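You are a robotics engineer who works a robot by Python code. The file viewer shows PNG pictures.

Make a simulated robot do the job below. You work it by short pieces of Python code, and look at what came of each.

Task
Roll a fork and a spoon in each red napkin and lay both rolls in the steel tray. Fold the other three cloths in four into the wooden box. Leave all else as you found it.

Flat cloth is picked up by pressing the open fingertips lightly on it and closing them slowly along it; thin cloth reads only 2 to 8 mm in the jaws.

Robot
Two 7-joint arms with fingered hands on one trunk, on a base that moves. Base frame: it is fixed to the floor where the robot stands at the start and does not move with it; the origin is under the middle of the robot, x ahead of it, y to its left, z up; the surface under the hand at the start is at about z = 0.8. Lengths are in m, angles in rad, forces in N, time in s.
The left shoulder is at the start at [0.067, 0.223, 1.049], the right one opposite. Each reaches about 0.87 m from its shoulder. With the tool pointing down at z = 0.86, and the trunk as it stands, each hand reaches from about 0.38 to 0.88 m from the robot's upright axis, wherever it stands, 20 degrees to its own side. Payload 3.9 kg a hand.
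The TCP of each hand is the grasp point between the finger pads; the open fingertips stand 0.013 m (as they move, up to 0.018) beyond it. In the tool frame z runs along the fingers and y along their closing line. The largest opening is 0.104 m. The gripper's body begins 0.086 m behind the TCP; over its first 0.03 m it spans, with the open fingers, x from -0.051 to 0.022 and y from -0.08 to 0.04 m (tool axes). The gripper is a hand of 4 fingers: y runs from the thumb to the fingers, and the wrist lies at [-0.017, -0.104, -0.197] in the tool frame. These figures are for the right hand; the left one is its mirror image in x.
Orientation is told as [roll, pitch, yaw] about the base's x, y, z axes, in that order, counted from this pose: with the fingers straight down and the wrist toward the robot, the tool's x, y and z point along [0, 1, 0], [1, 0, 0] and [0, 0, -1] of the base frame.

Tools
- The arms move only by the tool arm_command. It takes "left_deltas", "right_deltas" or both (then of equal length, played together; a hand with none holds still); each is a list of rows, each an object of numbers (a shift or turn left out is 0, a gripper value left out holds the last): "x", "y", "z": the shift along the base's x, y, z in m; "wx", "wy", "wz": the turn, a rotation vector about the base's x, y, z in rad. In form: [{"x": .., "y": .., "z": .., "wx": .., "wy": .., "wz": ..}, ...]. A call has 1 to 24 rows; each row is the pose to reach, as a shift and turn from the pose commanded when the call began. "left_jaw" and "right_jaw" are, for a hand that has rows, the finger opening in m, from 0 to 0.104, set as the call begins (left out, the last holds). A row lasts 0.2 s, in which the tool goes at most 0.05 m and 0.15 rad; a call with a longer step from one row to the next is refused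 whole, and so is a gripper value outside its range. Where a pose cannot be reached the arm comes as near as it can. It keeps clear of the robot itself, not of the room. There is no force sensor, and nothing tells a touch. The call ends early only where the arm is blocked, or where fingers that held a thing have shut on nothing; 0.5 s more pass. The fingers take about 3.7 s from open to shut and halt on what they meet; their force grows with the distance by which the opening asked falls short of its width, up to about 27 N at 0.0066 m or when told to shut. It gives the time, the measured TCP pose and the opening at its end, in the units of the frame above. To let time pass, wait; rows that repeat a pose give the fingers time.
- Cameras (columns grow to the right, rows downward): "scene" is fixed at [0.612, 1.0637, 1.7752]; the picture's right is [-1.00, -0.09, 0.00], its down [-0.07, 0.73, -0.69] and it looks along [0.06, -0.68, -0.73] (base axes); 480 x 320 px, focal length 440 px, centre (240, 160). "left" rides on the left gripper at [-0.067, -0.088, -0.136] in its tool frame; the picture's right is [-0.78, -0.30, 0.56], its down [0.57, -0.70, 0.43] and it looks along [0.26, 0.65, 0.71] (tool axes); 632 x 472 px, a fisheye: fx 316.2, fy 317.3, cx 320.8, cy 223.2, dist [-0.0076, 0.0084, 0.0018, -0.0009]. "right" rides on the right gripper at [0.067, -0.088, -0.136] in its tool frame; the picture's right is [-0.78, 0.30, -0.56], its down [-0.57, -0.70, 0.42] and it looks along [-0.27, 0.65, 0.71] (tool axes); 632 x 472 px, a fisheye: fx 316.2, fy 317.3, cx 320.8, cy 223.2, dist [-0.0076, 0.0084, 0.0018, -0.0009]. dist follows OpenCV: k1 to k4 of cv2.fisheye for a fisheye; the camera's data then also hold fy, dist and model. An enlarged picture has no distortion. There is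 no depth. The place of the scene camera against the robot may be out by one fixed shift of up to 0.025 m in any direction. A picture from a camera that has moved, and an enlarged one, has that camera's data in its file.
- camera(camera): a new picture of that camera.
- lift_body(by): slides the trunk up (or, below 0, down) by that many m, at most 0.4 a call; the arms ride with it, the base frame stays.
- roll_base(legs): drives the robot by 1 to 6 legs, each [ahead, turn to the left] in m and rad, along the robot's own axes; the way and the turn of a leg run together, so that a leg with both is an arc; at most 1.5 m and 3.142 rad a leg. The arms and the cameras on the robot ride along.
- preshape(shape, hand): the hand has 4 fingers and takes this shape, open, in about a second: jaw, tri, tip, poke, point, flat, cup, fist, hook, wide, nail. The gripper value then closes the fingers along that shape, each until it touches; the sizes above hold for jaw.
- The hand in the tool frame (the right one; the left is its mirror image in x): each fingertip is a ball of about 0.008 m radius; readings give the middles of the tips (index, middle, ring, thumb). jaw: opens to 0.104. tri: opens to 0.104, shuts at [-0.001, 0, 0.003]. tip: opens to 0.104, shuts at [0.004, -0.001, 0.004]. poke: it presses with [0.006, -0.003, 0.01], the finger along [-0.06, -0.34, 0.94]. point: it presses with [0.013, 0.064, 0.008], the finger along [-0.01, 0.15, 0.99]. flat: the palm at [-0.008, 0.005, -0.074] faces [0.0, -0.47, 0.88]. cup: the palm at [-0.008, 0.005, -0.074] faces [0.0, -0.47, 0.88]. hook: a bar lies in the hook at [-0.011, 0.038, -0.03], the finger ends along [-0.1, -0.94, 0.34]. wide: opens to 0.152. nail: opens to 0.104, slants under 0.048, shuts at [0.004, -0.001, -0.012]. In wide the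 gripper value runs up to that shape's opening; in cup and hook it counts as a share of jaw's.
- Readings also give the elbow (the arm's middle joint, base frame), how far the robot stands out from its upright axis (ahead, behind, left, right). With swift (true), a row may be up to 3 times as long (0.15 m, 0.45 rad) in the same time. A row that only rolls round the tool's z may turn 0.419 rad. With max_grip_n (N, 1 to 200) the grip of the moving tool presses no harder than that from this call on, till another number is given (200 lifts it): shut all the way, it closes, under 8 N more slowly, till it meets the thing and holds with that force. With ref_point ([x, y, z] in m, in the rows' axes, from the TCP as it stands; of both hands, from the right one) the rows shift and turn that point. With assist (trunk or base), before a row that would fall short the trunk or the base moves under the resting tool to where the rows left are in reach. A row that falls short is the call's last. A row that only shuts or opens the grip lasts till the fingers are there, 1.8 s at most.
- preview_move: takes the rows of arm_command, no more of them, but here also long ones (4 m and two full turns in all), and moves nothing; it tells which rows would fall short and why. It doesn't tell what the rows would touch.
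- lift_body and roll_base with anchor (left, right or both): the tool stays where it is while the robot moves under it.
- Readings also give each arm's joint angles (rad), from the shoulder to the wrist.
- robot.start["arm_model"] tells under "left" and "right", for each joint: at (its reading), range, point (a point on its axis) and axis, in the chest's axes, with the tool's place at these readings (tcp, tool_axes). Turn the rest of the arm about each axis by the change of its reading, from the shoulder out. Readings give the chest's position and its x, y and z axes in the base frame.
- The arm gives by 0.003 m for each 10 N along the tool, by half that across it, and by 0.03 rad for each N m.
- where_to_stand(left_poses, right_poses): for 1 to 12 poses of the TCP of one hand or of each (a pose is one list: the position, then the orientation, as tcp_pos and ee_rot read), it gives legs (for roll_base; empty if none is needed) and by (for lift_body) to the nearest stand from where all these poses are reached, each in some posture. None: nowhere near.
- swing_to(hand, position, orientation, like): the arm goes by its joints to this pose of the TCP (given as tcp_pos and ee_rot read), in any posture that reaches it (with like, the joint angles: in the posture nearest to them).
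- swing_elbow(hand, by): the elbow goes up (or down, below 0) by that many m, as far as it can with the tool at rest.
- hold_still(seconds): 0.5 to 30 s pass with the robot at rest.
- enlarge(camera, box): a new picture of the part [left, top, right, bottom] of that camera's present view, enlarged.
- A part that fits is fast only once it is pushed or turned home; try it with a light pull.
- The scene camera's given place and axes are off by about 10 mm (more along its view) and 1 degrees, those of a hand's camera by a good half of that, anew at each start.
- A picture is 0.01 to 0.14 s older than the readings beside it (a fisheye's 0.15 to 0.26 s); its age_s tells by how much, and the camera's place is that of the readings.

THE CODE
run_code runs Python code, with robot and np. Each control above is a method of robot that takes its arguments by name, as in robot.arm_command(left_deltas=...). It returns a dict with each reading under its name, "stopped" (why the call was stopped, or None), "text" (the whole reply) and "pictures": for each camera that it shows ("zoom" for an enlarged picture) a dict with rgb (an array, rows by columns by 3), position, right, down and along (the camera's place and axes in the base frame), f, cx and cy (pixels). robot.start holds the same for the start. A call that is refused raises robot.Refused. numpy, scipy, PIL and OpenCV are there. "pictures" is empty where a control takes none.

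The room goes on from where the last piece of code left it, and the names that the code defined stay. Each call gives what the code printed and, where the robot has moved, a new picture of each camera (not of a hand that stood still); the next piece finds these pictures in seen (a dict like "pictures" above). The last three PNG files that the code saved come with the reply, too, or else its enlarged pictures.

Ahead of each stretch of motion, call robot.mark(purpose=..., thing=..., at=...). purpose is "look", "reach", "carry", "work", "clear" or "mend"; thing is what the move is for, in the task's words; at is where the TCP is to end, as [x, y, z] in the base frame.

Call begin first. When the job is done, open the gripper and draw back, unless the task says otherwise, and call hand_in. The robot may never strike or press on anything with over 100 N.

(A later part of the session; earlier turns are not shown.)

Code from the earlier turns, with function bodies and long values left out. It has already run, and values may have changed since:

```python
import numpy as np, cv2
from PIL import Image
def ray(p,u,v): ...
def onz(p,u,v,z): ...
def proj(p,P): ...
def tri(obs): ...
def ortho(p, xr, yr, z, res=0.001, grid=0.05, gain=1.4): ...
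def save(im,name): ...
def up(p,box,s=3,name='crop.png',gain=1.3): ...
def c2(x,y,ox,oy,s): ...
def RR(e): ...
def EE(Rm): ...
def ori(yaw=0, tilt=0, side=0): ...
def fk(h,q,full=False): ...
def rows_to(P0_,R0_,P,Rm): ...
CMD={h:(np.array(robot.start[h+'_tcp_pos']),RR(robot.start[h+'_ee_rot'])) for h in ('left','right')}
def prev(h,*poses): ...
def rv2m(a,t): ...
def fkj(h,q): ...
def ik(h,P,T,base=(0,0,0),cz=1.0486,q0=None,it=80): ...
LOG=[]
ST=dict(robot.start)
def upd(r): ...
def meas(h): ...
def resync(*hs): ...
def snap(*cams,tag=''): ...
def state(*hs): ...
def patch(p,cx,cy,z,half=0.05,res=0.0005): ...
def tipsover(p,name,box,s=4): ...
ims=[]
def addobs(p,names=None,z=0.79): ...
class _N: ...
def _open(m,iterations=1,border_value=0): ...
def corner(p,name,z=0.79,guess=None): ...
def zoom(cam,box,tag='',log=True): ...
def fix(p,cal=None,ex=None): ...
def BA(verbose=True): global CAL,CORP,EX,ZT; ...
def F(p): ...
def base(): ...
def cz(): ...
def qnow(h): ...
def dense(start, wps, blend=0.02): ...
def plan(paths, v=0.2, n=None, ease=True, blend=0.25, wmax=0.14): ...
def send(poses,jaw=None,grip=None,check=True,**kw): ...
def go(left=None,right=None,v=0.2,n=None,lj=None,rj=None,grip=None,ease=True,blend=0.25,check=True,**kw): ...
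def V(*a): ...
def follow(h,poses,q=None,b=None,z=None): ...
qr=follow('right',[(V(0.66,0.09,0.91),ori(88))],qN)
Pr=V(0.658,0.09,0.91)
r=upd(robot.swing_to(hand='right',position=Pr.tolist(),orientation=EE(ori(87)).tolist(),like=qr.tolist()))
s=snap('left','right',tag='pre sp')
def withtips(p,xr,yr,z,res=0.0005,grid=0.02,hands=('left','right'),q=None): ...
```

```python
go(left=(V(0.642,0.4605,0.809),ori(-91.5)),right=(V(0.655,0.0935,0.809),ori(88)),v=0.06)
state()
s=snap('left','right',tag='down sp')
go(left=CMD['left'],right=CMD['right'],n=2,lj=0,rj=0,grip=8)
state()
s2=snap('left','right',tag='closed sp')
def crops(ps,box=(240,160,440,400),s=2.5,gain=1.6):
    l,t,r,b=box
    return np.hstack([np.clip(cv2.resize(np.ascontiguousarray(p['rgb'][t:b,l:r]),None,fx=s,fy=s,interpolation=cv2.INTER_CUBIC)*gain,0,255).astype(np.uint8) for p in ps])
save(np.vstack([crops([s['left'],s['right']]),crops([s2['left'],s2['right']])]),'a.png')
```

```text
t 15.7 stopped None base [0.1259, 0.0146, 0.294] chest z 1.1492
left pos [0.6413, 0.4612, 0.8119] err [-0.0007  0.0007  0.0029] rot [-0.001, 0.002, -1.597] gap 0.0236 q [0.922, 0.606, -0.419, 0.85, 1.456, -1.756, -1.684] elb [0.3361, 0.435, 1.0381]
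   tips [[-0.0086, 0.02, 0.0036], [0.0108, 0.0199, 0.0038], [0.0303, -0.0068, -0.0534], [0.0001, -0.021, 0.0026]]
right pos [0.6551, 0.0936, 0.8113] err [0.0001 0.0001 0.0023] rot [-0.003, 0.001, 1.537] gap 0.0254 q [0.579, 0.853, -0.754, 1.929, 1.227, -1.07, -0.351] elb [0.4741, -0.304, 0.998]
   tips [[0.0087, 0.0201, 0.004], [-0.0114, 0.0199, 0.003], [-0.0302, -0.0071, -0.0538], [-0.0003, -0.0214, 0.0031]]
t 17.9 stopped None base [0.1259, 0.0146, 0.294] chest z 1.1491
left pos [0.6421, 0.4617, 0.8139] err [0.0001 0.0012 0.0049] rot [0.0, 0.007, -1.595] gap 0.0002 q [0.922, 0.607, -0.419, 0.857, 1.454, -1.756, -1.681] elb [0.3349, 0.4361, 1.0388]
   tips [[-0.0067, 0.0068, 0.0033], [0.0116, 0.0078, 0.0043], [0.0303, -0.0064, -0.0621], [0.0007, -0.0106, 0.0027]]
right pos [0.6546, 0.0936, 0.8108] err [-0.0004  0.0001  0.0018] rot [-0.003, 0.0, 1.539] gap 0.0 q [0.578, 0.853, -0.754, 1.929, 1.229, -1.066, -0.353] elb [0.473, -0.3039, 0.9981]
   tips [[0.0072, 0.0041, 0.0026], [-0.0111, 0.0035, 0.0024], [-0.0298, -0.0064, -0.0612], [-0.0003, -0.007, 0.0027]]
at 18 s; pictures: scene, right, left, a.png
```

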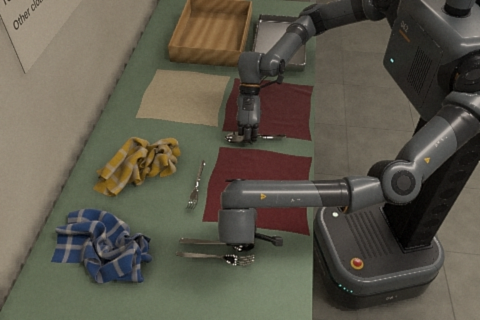

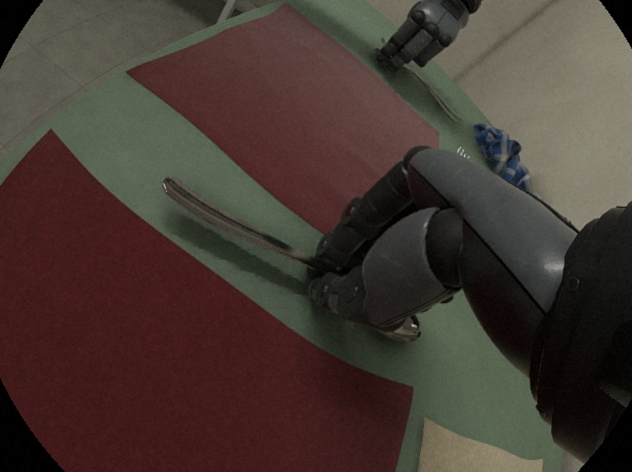

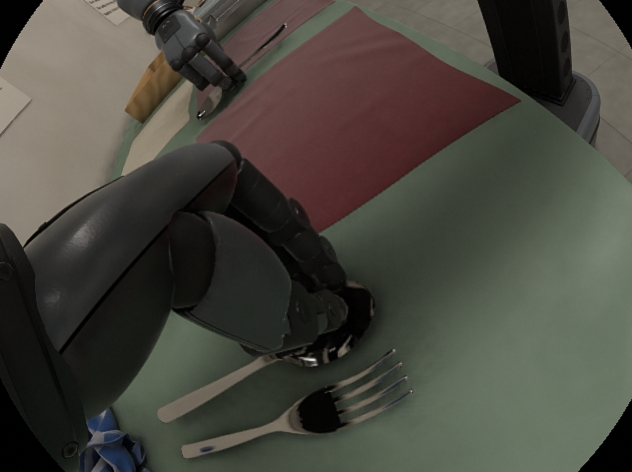

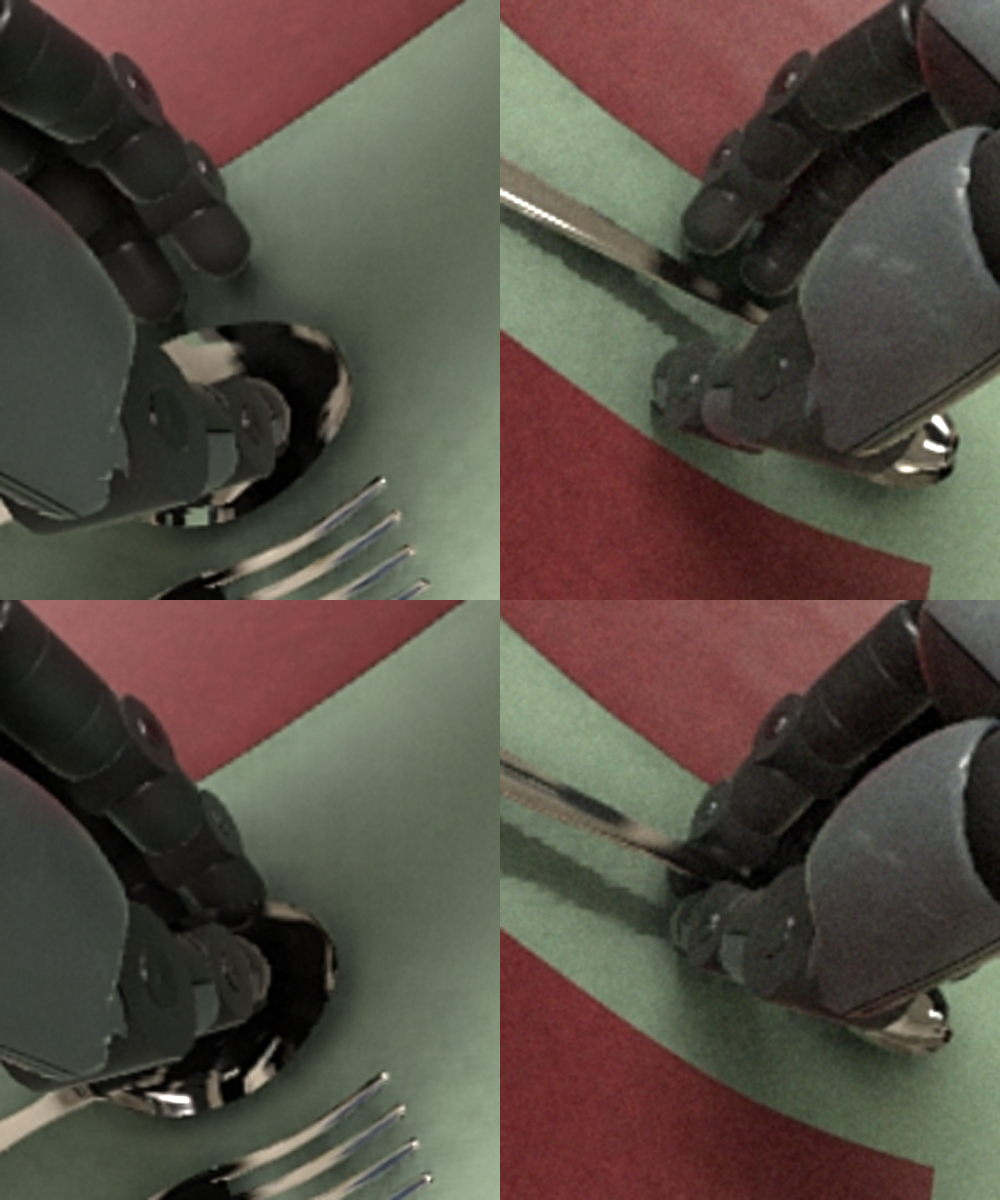

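```python
import os
print(sorted(os.listdir('.')))
z=zoom('scene',[165,215,300,285],log=False)
z2=zoom('scene',[205,110,305,170],log=False)
z3=zoom('left',[150,30,310,150],log=False)
```

```text
['.link', '.mark', '.new', '.shown', 'a.png', 'b.png', 'c2.png', 'dbg.png', 'f1.png', 'l.png', 'now.json', 'o_left.png', 'o_right.png', 'o_scene.png', 'pics', 'printed.txt', 'r.png', 's1.png', 'sign.png', 'tips.png']
at 18 s; pictures: 051_zoom.png, 052_zoom.png, 053_zoom.png
```

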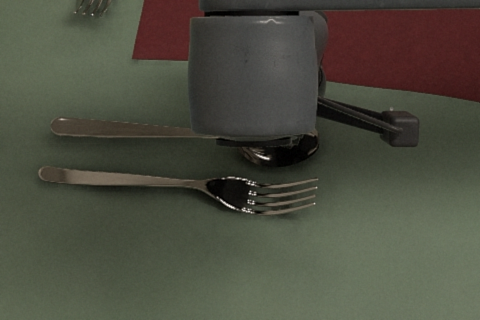

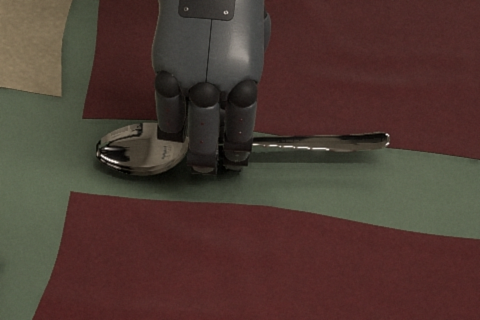

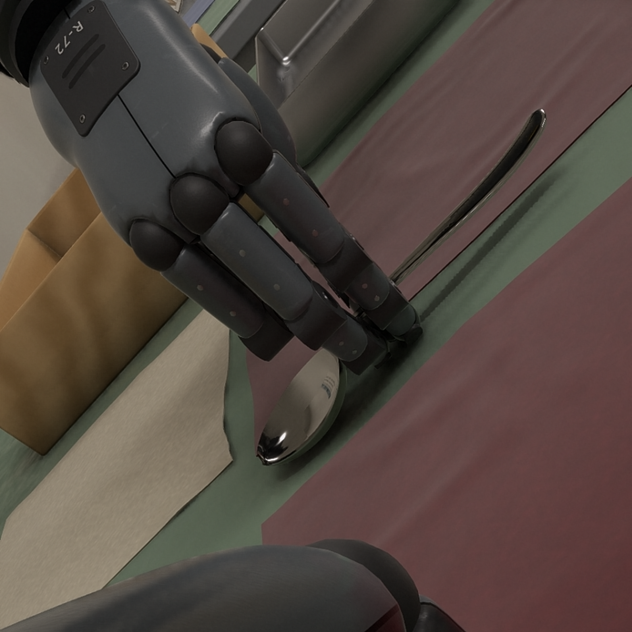

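```python
fs=sorted(os.listdir('pics'));print(fs)
sc=[f for f in fs if 'scene' in f]
ims=[np.array(Image.open('pics/'+f).convert('RGB')) for f in sc[-3:]]
save(np.vstack([np.clip(cv2.resize(im[205:285,160:310],None,fx=5,fy=5,interpolation=cv2.INTER_CUBIC)*1.5,0,255).astype(np.uint8) for im in ims]),'a.png')
print(LOG[15]['age_s'],LOG[17]['age_s'])
save(np.hstack([ortho(fix(LOG[i]),(0.52,0.85),(0.40,0.56),0.806,res=0.0005,grid=0.02) for i in (15,17,19)]),'b.png')
```

```text
['000_left.json', '000_left.png', '000_right.json', '000_right.png', '000_scene.json', '000_scene.png', '001_left.json', '001_left.png', '001_right.json', '001_right.png', '001_scene.json', '001_scene.png', '002_zoom.json', '002_zoom.png', '003_zoom.json', '003_zoom.png', '004_zoom.json', '004_zoom.png', '005_zoom.json', '005_zoom.png', '006_zoom.json', '006_zoom.png', '007_zoom.json', '007_zoom.png', '008_zoom.json', '008_zoom.png', '014_left.json', '014_left.png', '014_right.json', '014_right.png', '014_scene.json', '014_scene.png', '015_left.json', '015_left.png', '016_right.json', '016_right.png', '017_scene.json', '017_scene.png', '019_left.json', '019_left.png', '020_right.json', '020_right.png', '022_left.json', '022_left.png', '023_right.json', '023_right.png', '024_scene.json', '024_scene.png', '025_left.json', '025_left.png', '025_right.json', '025_right.png', '025_scene.json', '025_scene.png', '026_zoom.json', '026_zoom.png', '027_zoom.json', '027_zoom.png', '028_zoom.json', '028_zoom.png', '029_zoom.json', '029_zoom.png', '030_zoom.json', '030_zoom.png', '031_zoom.json', '031_zoom.png', '035_right.json', '035_right.png', '036_left.json', '036_left.png', '036_right.json', '036_right.png', '036_scene.json', '036_scene.png', '039_left.json', '039_left.png', '040_right.json', '040_right.png',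 '041_left.json', '041_left.png', '041_right.json', '041_right.png', '041_scene.json', '041_scene.png', '044_left.json', '044_left.png', '045_right.json', '045_right.png', '048_left.json', '048_left.png', '049_right.json', '049_right.png', '050_left.json', '050_left.png', '050_right.json', '050_right.png', '050_scene.json', '050_scene.png', '051_zoom.json', '051_zoom.png', '052_zoom.json', '052_zoom.png', '053_zoom.json', '053_zoom.png']
Traceback (most recent call last):
  File "code22", line 3, in <module>
    ims=[np.array(Image.open('pics/'+f).convert('RGB')) for f in sc[-3:]]
                  ~~~~~~~~~~^^^^^^^^^^^
PIL.UnidentifiedImageError: cannot identify image file 'pics/050_scene.json'
at 18 s; pictures: none, as the robot has not moved
```

```python
sc=[f for f in fs if 'scene.png' in f]
ims=[np.array(Image.open('pics/'+f).convert('RGB')) for f in sc[-3:]]
save(np.vstack([np.clip(cv2.resize(im[205:285,160:310],None,fx=5,fy=5,interpolation=cv2.INTER_CUBIC)*1.5,0,255).astype(np.uint8) for im in ims]),'a.png')
print(LOG[15]['age_s'],LOG[17]['age_s'])
save(np.hstack([ortho(fix(LOG[i]),(0.52,0.85),(0.40,0.56),0.806,res=0.0005,grid=0.02) for i in (15,17,19)]),'b.png')
```

```text
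0.222 0.199
at 18 s; pictures: a.png, b.png
```

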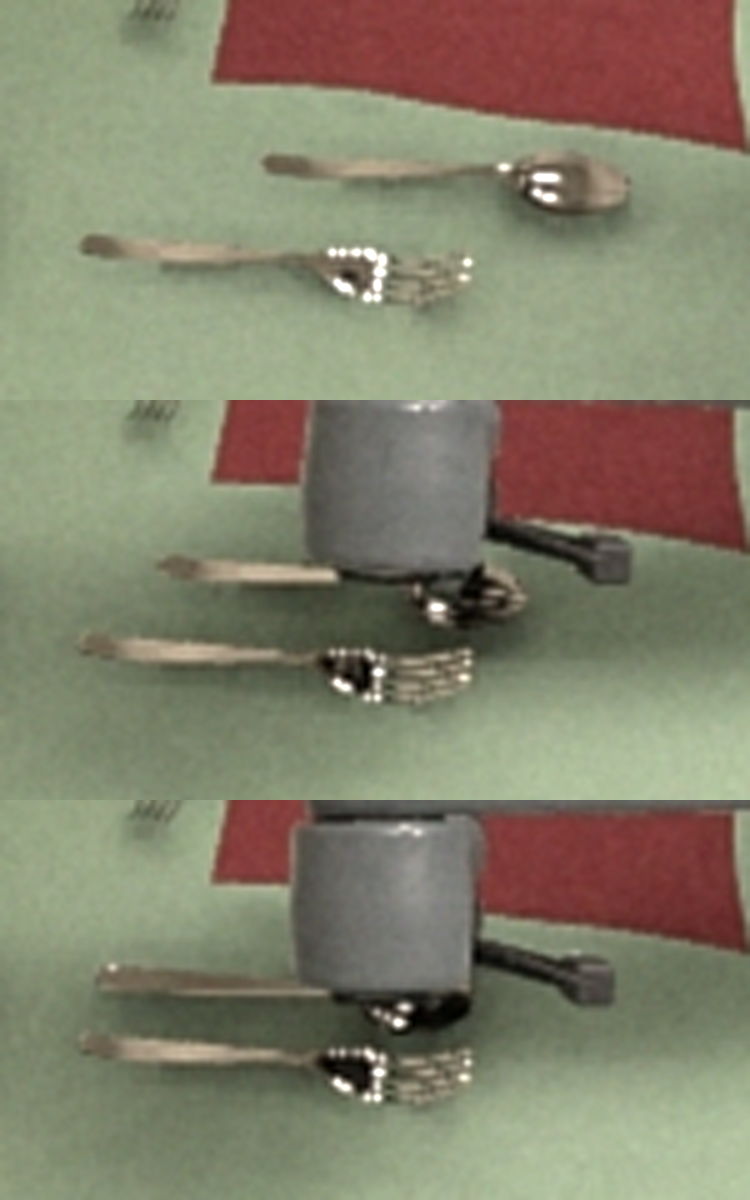

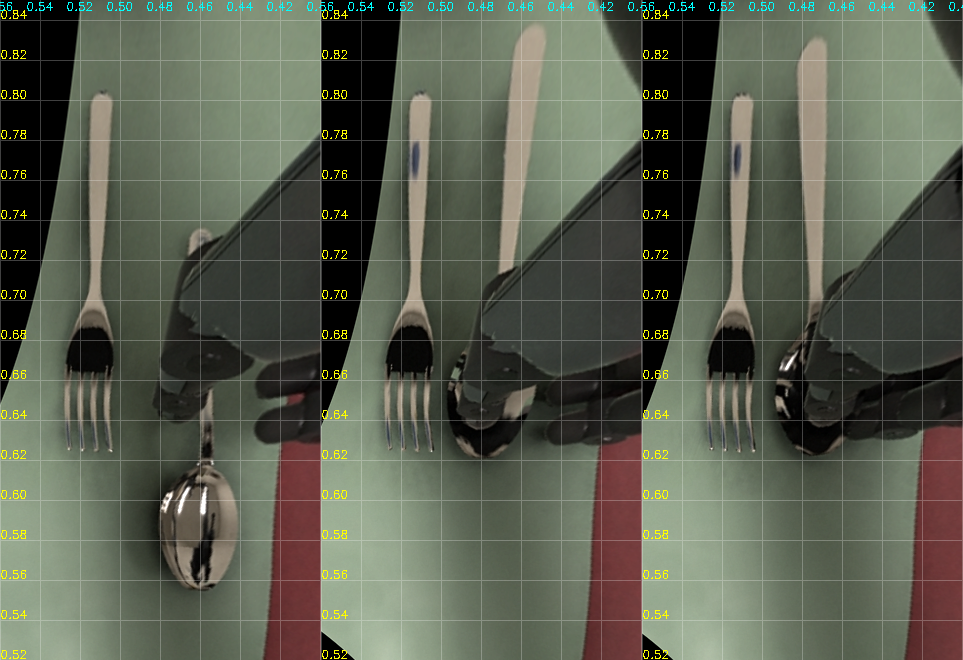

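```python
robot.mark(purpose='mend',thing='both spoons: grip anew at the necks',at=[0.705,0.47,0.817])
go(left=[(V(0.642,0.4605,0.832),ori(-91.5)),(V(0.685,0.465,0.842),ori(-91.5))],right=[(V(0.657,0.0935,0.812),ori(88)),(V(0.659,0.0935,0.817),ori(88))],lj=0.024,rj=0.02,v=[0.04,0.08])
upd(robot.hold_still(seconds=0.5))
state()
s=snap('left','right',tag='re sp')
save(np.hstack([withtips(s['left'],(0.58,0.85),(0.40,0.54),0.812,q=fix(s['left'])),withtips(s['right'],(0.52,0.79),(0.03,0.15),0.814,q=fix(s['right']))]),'a.png')
z=zoom('scene',[165,215,300,285],log=False)
save(z['rgb'],'b.png')
```

```text
PREVIEW: left hand would fall short: row 6, 7 (row 6: the arm is stretched; short by 0.006 m and 0.0 rad; the last pose is in reach with the trunk moved by -0.1 m; with assist the robot looks for a place from which the rows are in reach)
left fingertips at the last pose, as now bent (base frame): [[0.678, 0.458, 0.838], [0.696, 0.457, 0.838], [0.715, 0.472, 0.904], [0.687, 0.475, 0.839]]
right fingertips at the last pose, as now bent (base frame): [[0.652, 0.098, 0.814], [0.67, 0.096, 0.815], [0.689, 0.085, 0.878], [0.659, 0.088, 0.815]]
Traceback (most recent call last):
  File "code24", line 3, in <module>
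    go(left=[(V(0.642,0.4605,0.832),ori(-91.5)),(V(0.685,0.465,0.842),ori(-91.5))],right=[(V(0.657,0.0935,0.812),ori(88)),(V(0.659,0.0935,0.817),ori(88))],lj=0.024,rj=0.02,v=[0.04,0.08])
    ~~^^^^^^^^^^^^^^^^^^^^^^^^^^^^^^^^^^^^^^^^^^^^^^^^^^^^^^^^^^^^^^^^^^^^^^^^^^^^^^^^^^^^^^^^^^^^^^^^^^^^^^^^^^^^^^^^^^^^^^^^^^^^^^^^^^^^^^^^^^^^^^^^^^^^^^^^^^^^^^^^^^^^^^^^^^^^^^^^^^^^
  File "code16", line 46, in go
    return send(plan(paths,v,n,ease,blend),jaw,grip,check,**kw)
  File "code16", line 32, in send
    if 'short' in t: print('PREVIEW:',t); raise RuntimeError('out of reach')
                                          ^^^^^^^^^^^^^^^^^^^^^^^^^^^^^^^^^^
RuntimeError: out of reach
at 18 s; pictures: scene
```

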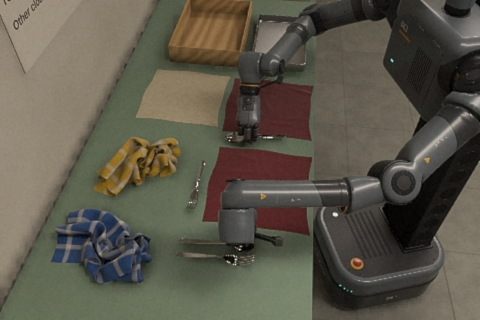

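```python
robot.mark(purpose='mend',thing='both spoons: grip anew at the necks',at=[0.705,0.47,0.817])
go(left=[(V(0.642,0.4605,0.825),ori(-91.5)),(V(0.642,0.455,0.84),ori(-91.5))],right=[(V(0.657,0.0935,0.813),ori(88)),(V(0.659,0.0935,0.817),ori(88))],lj=0.024,rj=0.02,v=[0.04,0.05])
upd(robot.roll_base(legs=[[0.05,0]],anchor='right'))
state(); resync()
s=snap('left','right',tag='re sp')
save(np.hstack([withtips(s['left'],(0.58,0.85),(0.40,0.54),0.815,q=fix(s['left'])),withtips(s['right'],(0.52,0.79),(0.03,0.15),0.817,q=fix(s['right']))]),'a.png')
z=zoom('scene',[165,215,300,285],log=False)
save(z['rgb'],'b.png')
```

```text
t 21.2 stopped None base [0.1704, 0.033, 0.3] chest z 1.149
left pos [0.6898, 0.4699, 0.8392] err [ 0.0478  0.0149 -0.0008] rot [-0.003, 0.0, -1.597] gap 0.0256 q [0.908, 0.634, -0.389, 0.955, 1.475, -1.799, -1.602] elb [0.3769, 0.4561, 1.0389]
   tips [[-0.0095, 0.0199, 0.0039], [0.0117, 0.0194, 0.0037], [0.0298, -0.0065, -0.0549], [-0.0001, -0.0206, 0.0033]]
right pos [0.6589, 0.0927, 0.8168] err [-0.0001 -0.0008 -0.0002] rot [0.0, 0.002, 1.538] gap 0.0212 q [0.476, 0.937, -0.733, 2.115, 1.175, -1.061, -0.265] elb [0.499, -0.3189, 0.999]
   tips [[0.0079, 0.0181, 0.0034], [-0.0108, 0.0174, 0.0045], [-0.0297, -0.0071, -0.0558], [0.0001, -0.0191, 0.0029]]
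at 21 s; pictures: scene, right, left, a.png, b.png
```

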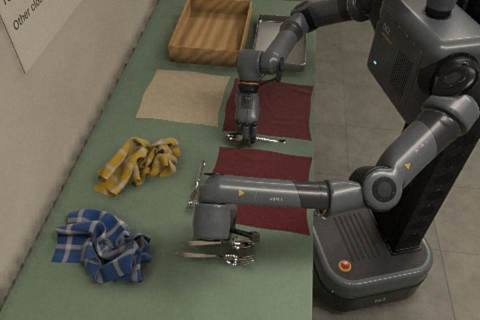

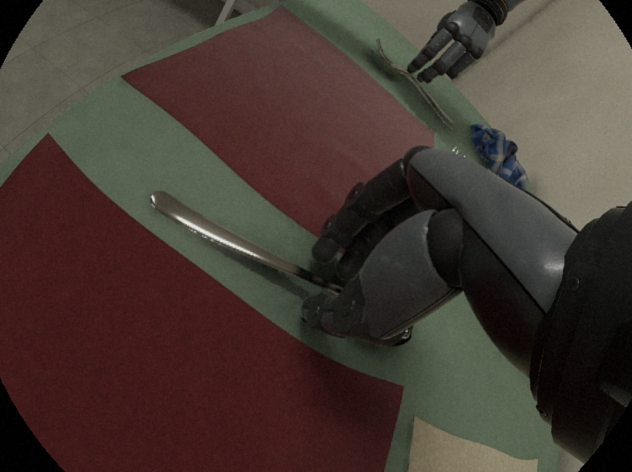

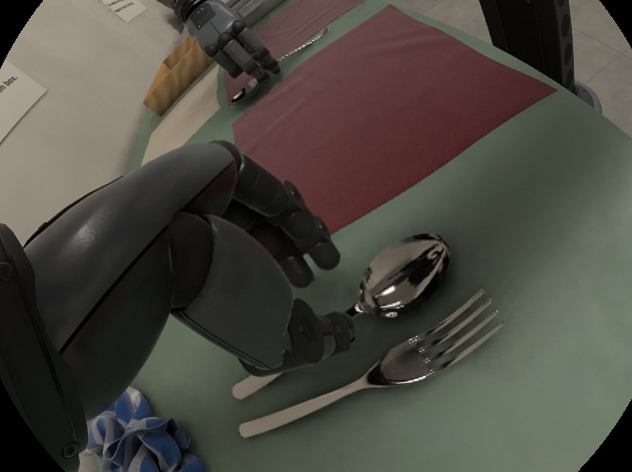

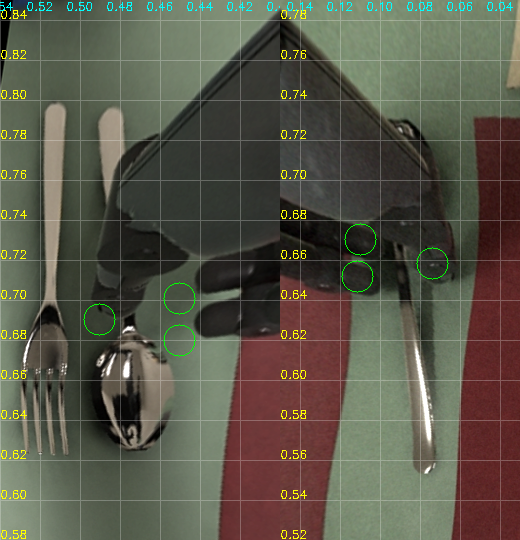

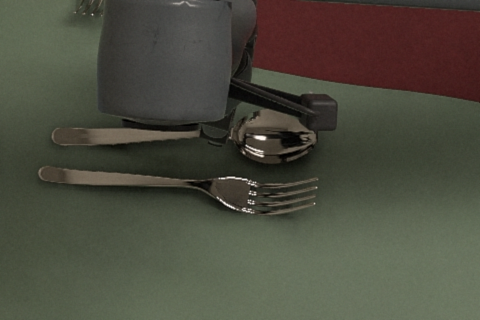

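```python
go(left=[(V(0.705,0.477,0.832),ori(-86)),(V(0.705,0.477,0.817),ori(-85.5))],right=[(V(0.659,0.0905,0.817),ori(95)),(V(0.659,0.0905,0.817),ori(95))],v=[0.06,0.05],lj=0.02)
s=snap('left','right',tag='down sp')
go(left=CMD['left'],right=CMD['right'],n=1,lj=0,rj=0,grip=8)
state()
s2=snap('left','right',tag='closed sp')
save(np.vstack([crops([s['left'],s['right']]),crops([s2['left'],s2['right']])]),'a.png')
save(zoom('right',[340,10,500,130],log=False)['rgb'],'b.png')
save(zoom('left',[180,10,340,130],log=False)['rgb'],'c.png')
```

```text
t 24.6 stopped None base [0.1704, 0.033, 0.298] chest z 1.149
left pos [0.7048, 0.4772, 0.8183] err [-0.0002  0.0002  0.0013] rot [0.002, -0.002, -1.497] gap 0.0012 q [0.946, 0.593, -0.396, 0.813, 1.442, -1.712, -1.618] elb [0.3891, 0.446, 1.0432]
   tips [[-0.0071, 0.006, 0.0042], [0.0103, 0.0063, 0.0037], [0.0302, -0.0064, -0.0595], [-0.0007, -0.0093, 0.0019]]
right pos [0.6588, 0.0902, 0.8166] err [-0.0002 -0.0003 -0.0004] rot [0.0, 0.002, 1.655] gap 0.0008 q [0.508, 0.939, -0.73, 2.079, 1.29, -1.087, -0.417] elb [0.506, -0.3161, 1.0039]
   tips [[0.0068, 0.0055, 0.0032], [-0.0114, 0.0017, 0.0029], [-0.0296, -0.0073, -0.0601], [0.0019, -0.0067, 0.0006]]
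at 25 s; pictures: scene, right, left, a.png, b.png, c.png
```

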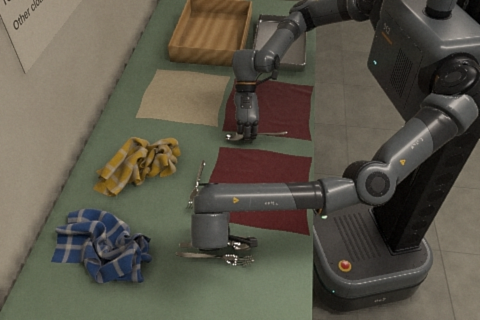

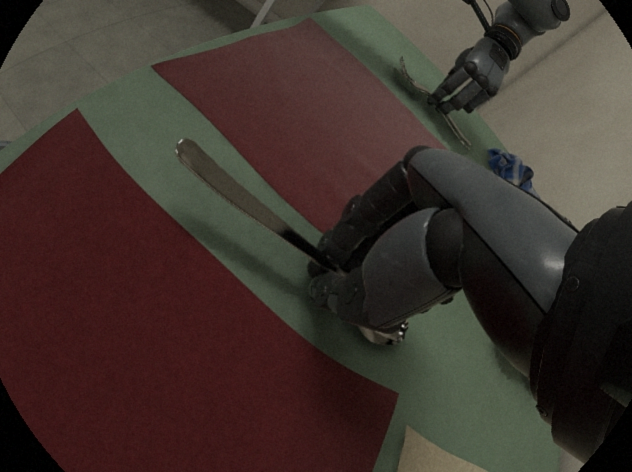

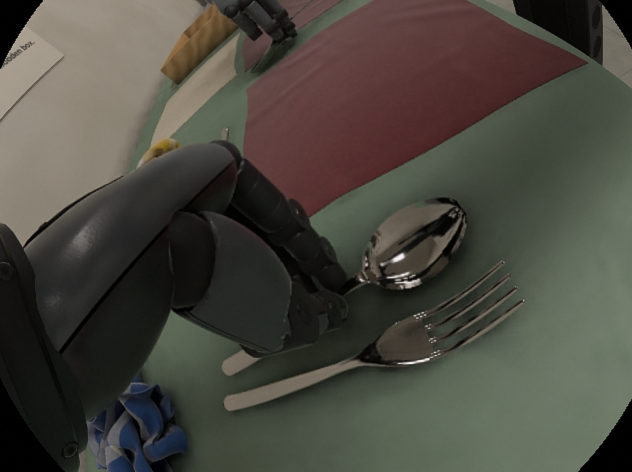

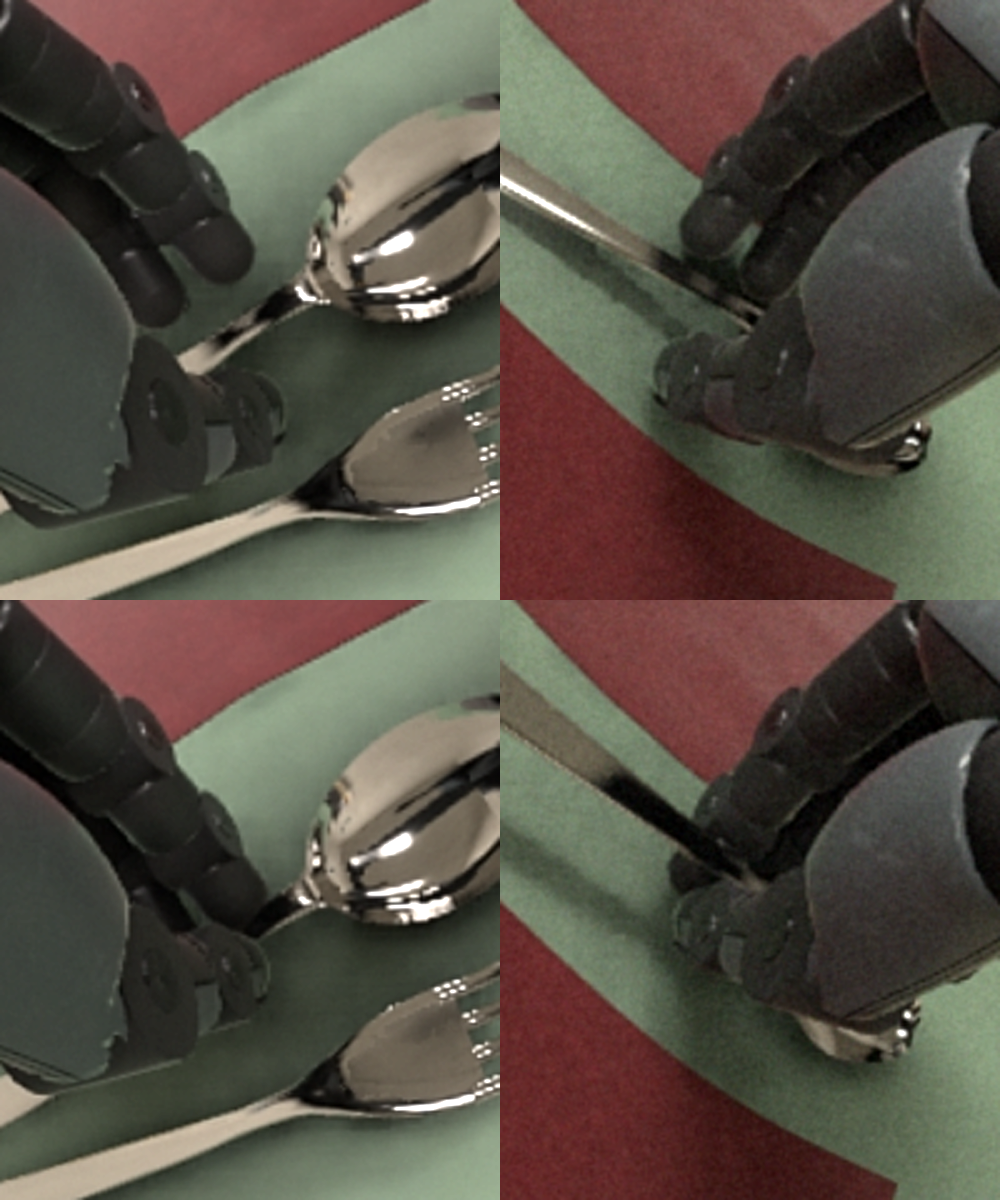

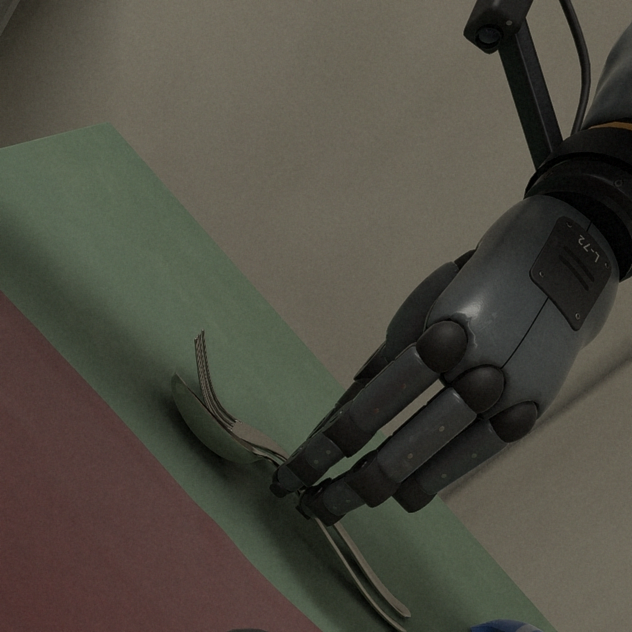

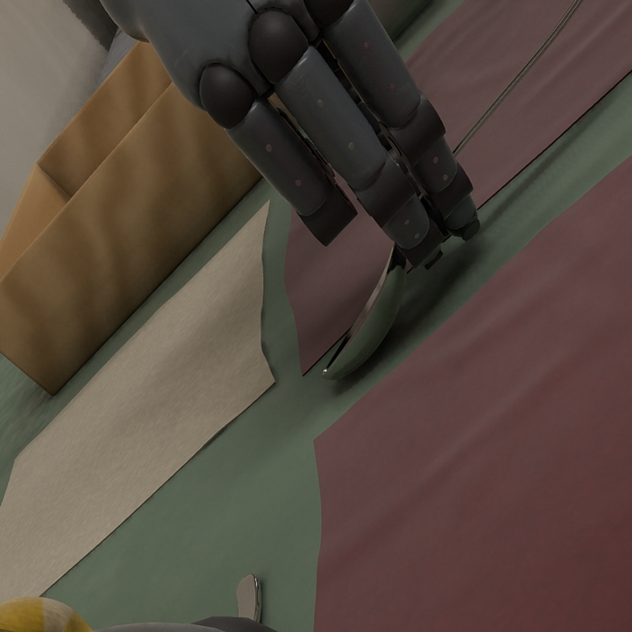

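```python
robot.mark(purpose='carry',thing='spoons onto the red napkins',at=[0.665,0.26,0.82])
go(left=(CMD['left'][0]+V(0,0,0.03),CMD['left'][1]),right=(CMD['right'][0]+V(0,0,0.03),CMD['right'][1]),v=0.04)
state()
s=snap('left','right',tag='lift sp')
save(zoom('left',[170,0,330,120],log=False)['rgb'],'c.png')
save(zoom('scene',[205,100,305,167],log=False)['rgb'],'b.png')
```

```text
t 26.1 stopped None base [0.1704, 0.033, 0.298] chest z 1.149
left pos [0.7048, 0.4771, 0.8475] err [-0.0002  0.0001  0.0005] rot [0.002, -0.002, -1.497] gap 0.0 q [0.946, 0.623, -0.37, 0.892, 1.456, -1.758, -1.555] elb [0.3851, 0.4536, 1.0472]
   tips [[-0.0068, 0.0052, 0.0045], [0.0114, 0.0051, 0.0026], [0.0299, -0.005, -0.0629], [-0.0001, -0.0065, 0.0025]]
right pos [0.6589, 0.0902, 0.8476] err [-0.0001 -0.0003  0.0006] rot [0.0, 0.002, 1.655] gap 0.0 q [0.539, 0.962, -0.688, 2.121, 1.333, -1.133, -0.38] elb [0.5119, -0.3181, 1.0149]
   tips [[0.0068, 0.0055, 0.0032], [-0.0111, 0.0028, 0.0046], [-0.0304, -0.0065, -0.0611], [-0.0006, -0.0064, 0.0018]]
at 26 s; pictures: scene, right, left, c.png, b.png
```

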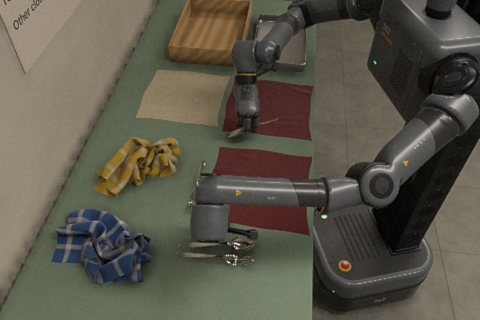

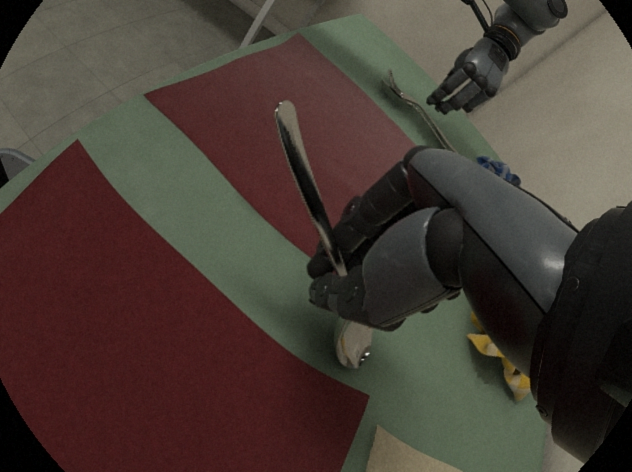

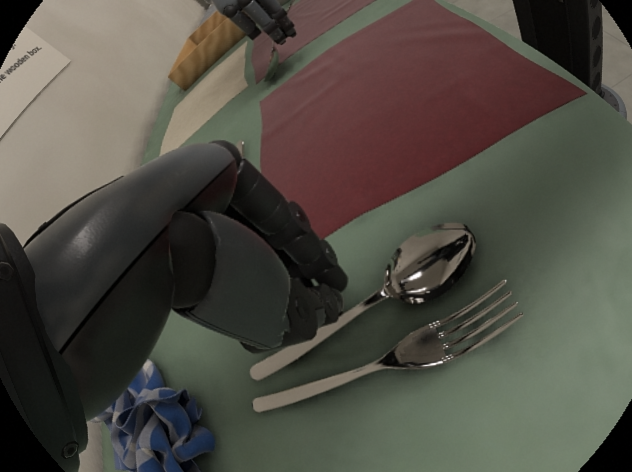

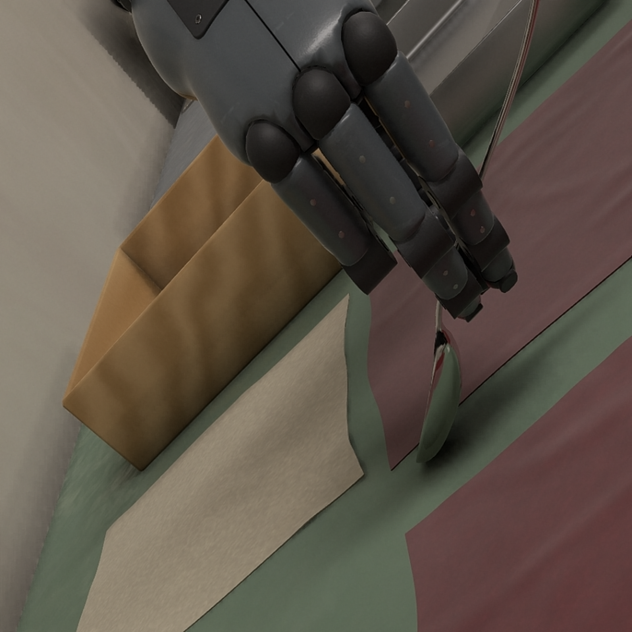

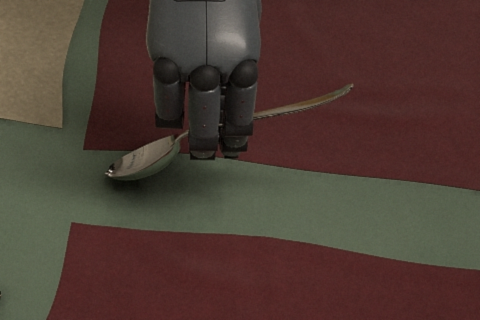

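```python
robot.mark(purpose='mend',thing='spoons: lay back, take the nail pinch',at=[0.67,0.09,0.82])
go(right=(V(0.659,0.0905,0.813),ori(95)),v=0.05)
go(right=[(V(0.659,0.0905,0.813),ori(95)),(V(0.662,0.0905,0.84),ori(93))],rj=0.03,v=[0.0003,0.05],n=None) if False else None
go(right=CMD['right'],rj=0.022,n=1)
go(right=(V(0.664,0.0905,0.84),ori(93)),v=0.08)
upd(robot.preshape(shape='nail',hand='right')); upd(robot.preshape(shape='nail',hand='left'))
state()
go(left=(V(0.695,0.474,0.84),ori(-86)),right=(V(0.667,0.0905,0.84),ori(93)),lj=0.018,rj=0.018,n=14)
state()
s=snap('left','right',tag='nail')
save(zoom('left',[160,0,320,120],log=False)['rgb'],'c.png')
save(zoom('right',[380,20,520,140],log=False)['rgb'],'b.png')
save(np.hstack([withtips(s['left'],(0.58,0.85),(0.40,0.54),0.815,q=fix(s['left'])),withtips(s['right'],(0.52,0.79),(0.03,0.15),0.817,q=fix(s['right']))]),'a.png')
```

```text
t 31.5 stopped None base [0.1704, 0.033, 0.298] chest z 1.149
left pos [0.7049, 0.477, 0.8473] err [-0.0001 -0.      0.0003] rot [0.002, -0.002, -1.497] gap 0.0962 q [0.946, 0.623, -0.37, 0.892, 1.456, -1.758, -1.557] elb [0.3851, 0.4531, 1.0473]
   tips [[-0.012, 0.0566, 0.0039], [0.0114, -0.0029, -0.0452], [0.0301, -0.0068, -0.054], [0.0004, -0.058, 0.002]]
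right pos [0.664, 0.09, 0.8402] err [ 0.     -0.0005  0.0002] rot [0.0, 0.002, 1.621] gap 0.0988 q [0.529, 0.955, -0.696, 2.105, 1.304, -1.115, -0.361] elb [0.51, -0.318, 1.0112]
   tips [[0.012, 0.0579, 0.0023], [-0.0118, -0.0029, -0.0461], [-0.0299, -0.0076, -0.0541], [0.0002, -0.0606, 0.0008]]
t 36.4 stopped None base [0.1704, 0.033, 0.298] chest z 1.149
left pos [0.6948, 0.4743, 0.8404] err [-0.0002  0.0003  0.0004] rot [0.002, -0.002, -1.497] gap 0.0178 q [0.883, 0.641, -0.356, 0.981, 1.461, -1.754, -1.525] elb [0.3721, 0.4591, 1.0351]
   tips [[-0.0087, 0.016, -0.0117], [0.0112, -0.0032, -0.047], [0.0301, -0.0068, -0.054], [-0.0012, -0.0175, -0.0132]]
right pos [0.6666, 0.0904, 0.8397] err [-0.0004 -0.0001 -0.0003] rot [0.0, 0.002, 1.621] gap 0.0186 q [0.534, 0.951, -0.696, 2.096, 1.307, -1.117, -0.367] elb [0.5111, -0.317, 1.011]
   tips [[0.0086, 0.0151, -0.0113], [-0.0107, -0.0036, -0.0447], [-0.0299, -0.0076, -0.0541], [0.0003, -0.0174, -0.0124]]
at 36 s; pictures: scene, right, left, c.png, b.png, a.png
```

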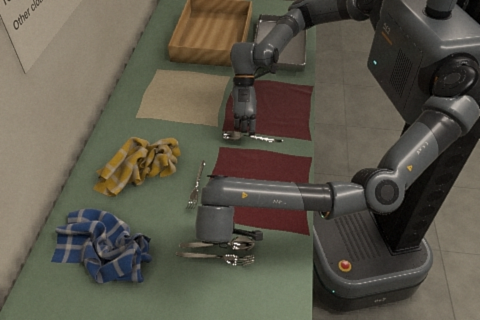

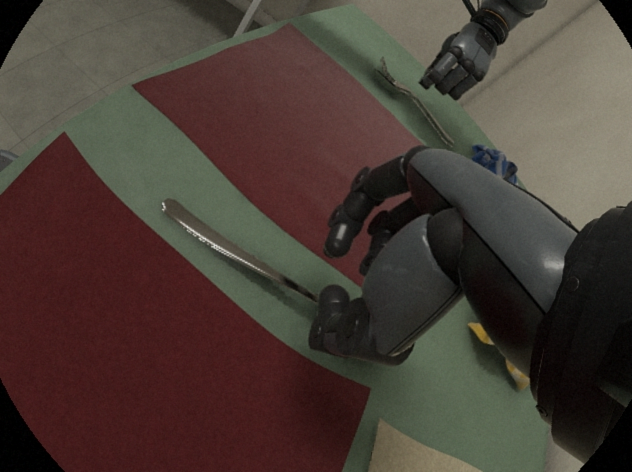

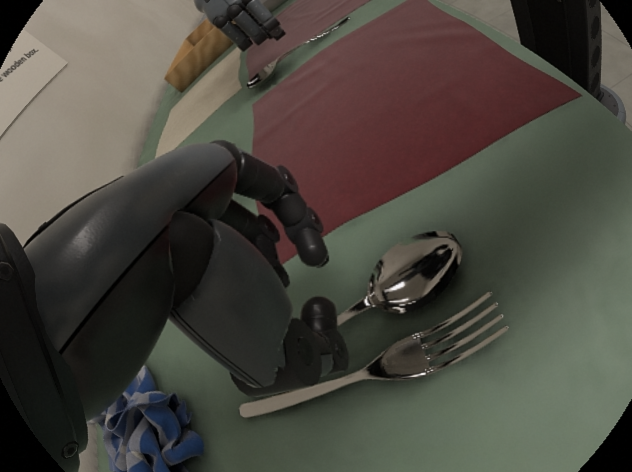

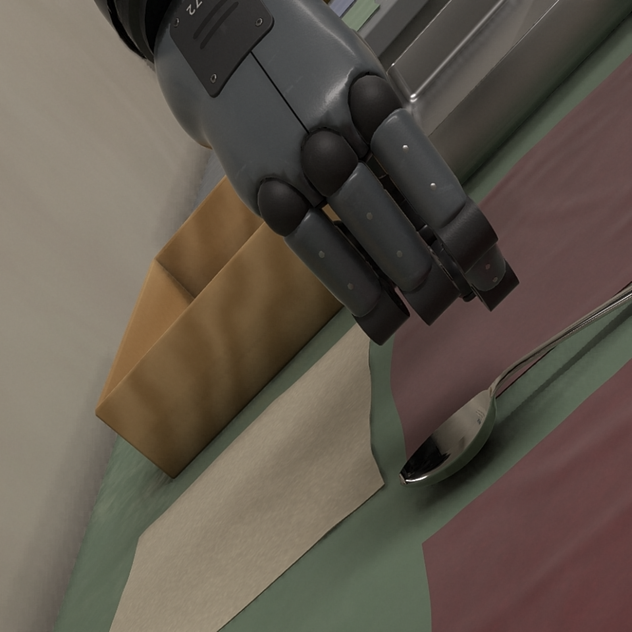

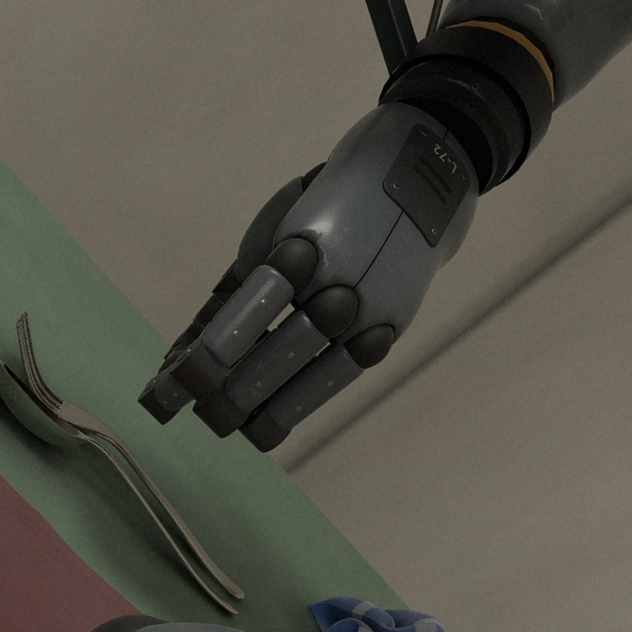

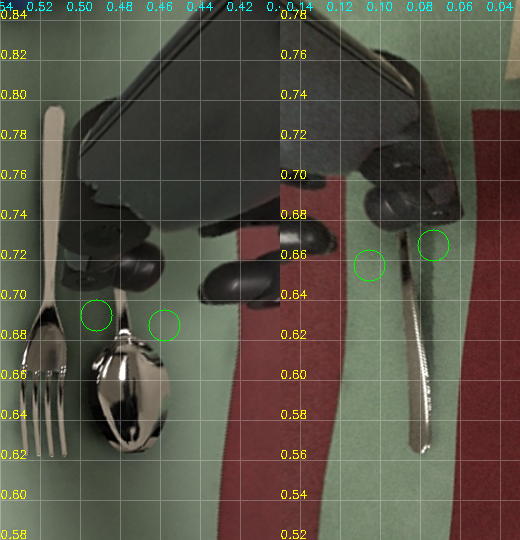

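```python
robot.mark(purpose='reach',thing='both spoons, at the neck behind the bowl',at=[0.697,0.478,0.807])
go(left=[(V(0.697,0.478,0.825),ori(-84)),(V(0.697,0.478,0.807),ori(-84))],right=[(V(0.679,0.089,0.825),ori(90)),(V(0.679,0.089,0.807),ori(90))],v=0.05)
state()
s=snap('left','right',tag='nail down')
def zoomat(cam,P,half=26,log=False,tag=''):
    p=robot.camera(camera=cam)['pictures'][cam];p['cam']=cam
    if cam!='scene': p['tcp']=meas(cam)
    u,v=proj(fix(p),P);H,W=p['rgb'].shape[:2];hv=half if cam!='scene' else half*2/3
    u=np.clip(u,half,W-half);v=np.clip(v,hv,H-hv)
    return zoom(cam,[u-half,v-hv,u+half,v+hv],tag,log)
def br(p,g=1.8): return np.clip(p['rgb']*float(g),0,255).astype(np.uint8)
za=zoomat('right',meas('left')[0]+V(0,0,0.008),30);zb=zoomat('left',meas('right')[0]+V(0,0,0.008),30)
zc=zoomat('left',meas('left')[0]+V(0,0,0.008),65);zd=zoomat('right',meas('right')[0]+V(0,0,0.008),65)
save(np.hstack([br(za,2.4),br(zb)]),'a.png');save(np.hstack([br(zc),br(zd,2.4)]),'b.png')
```

```text
t 37.8 stopped None base [0.1704, 0.033, 0.298] chest z 1.149
left pos [0.6968, 0.4777, 0.8072] err [-0.0002 -0.0003  0.0002] rot [0.0, -0.002, -1.466] gap 0.0178 q [0.883, 0.607, -0.374, 0.887, 1.435, -1.693, -1.58] elb [0.3761, 0.451, 1.0299]
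   tips [[-0.0087, 0.016, -0.0117], [0.0112, -0.0032, -0.047], [0.0301, -0.0068, -0.054], [-0.0012, -0.0175, -0.0132]]
right pos [0.6791, 0.0888, 0.8075] err [ 0.0001 -0.0002  0.0005] rot [0.0, 0.002, 1.574] gap 0.0186 q [0.51, 0.918, -0.733, 2.023, 1.248, -1.061, -0.377] elb [0.5061, -0.3119, 1.0]
   tips [[0.0086, 0.0151, -0.0113], [-0.0107, -0.0036, -0.0447], [-0.0299, -0.0076, -0.0541], [0.0003, -0.0174, -0.0124]]
at 38 s; pictures: scene, right, left, a.png, b.png
```

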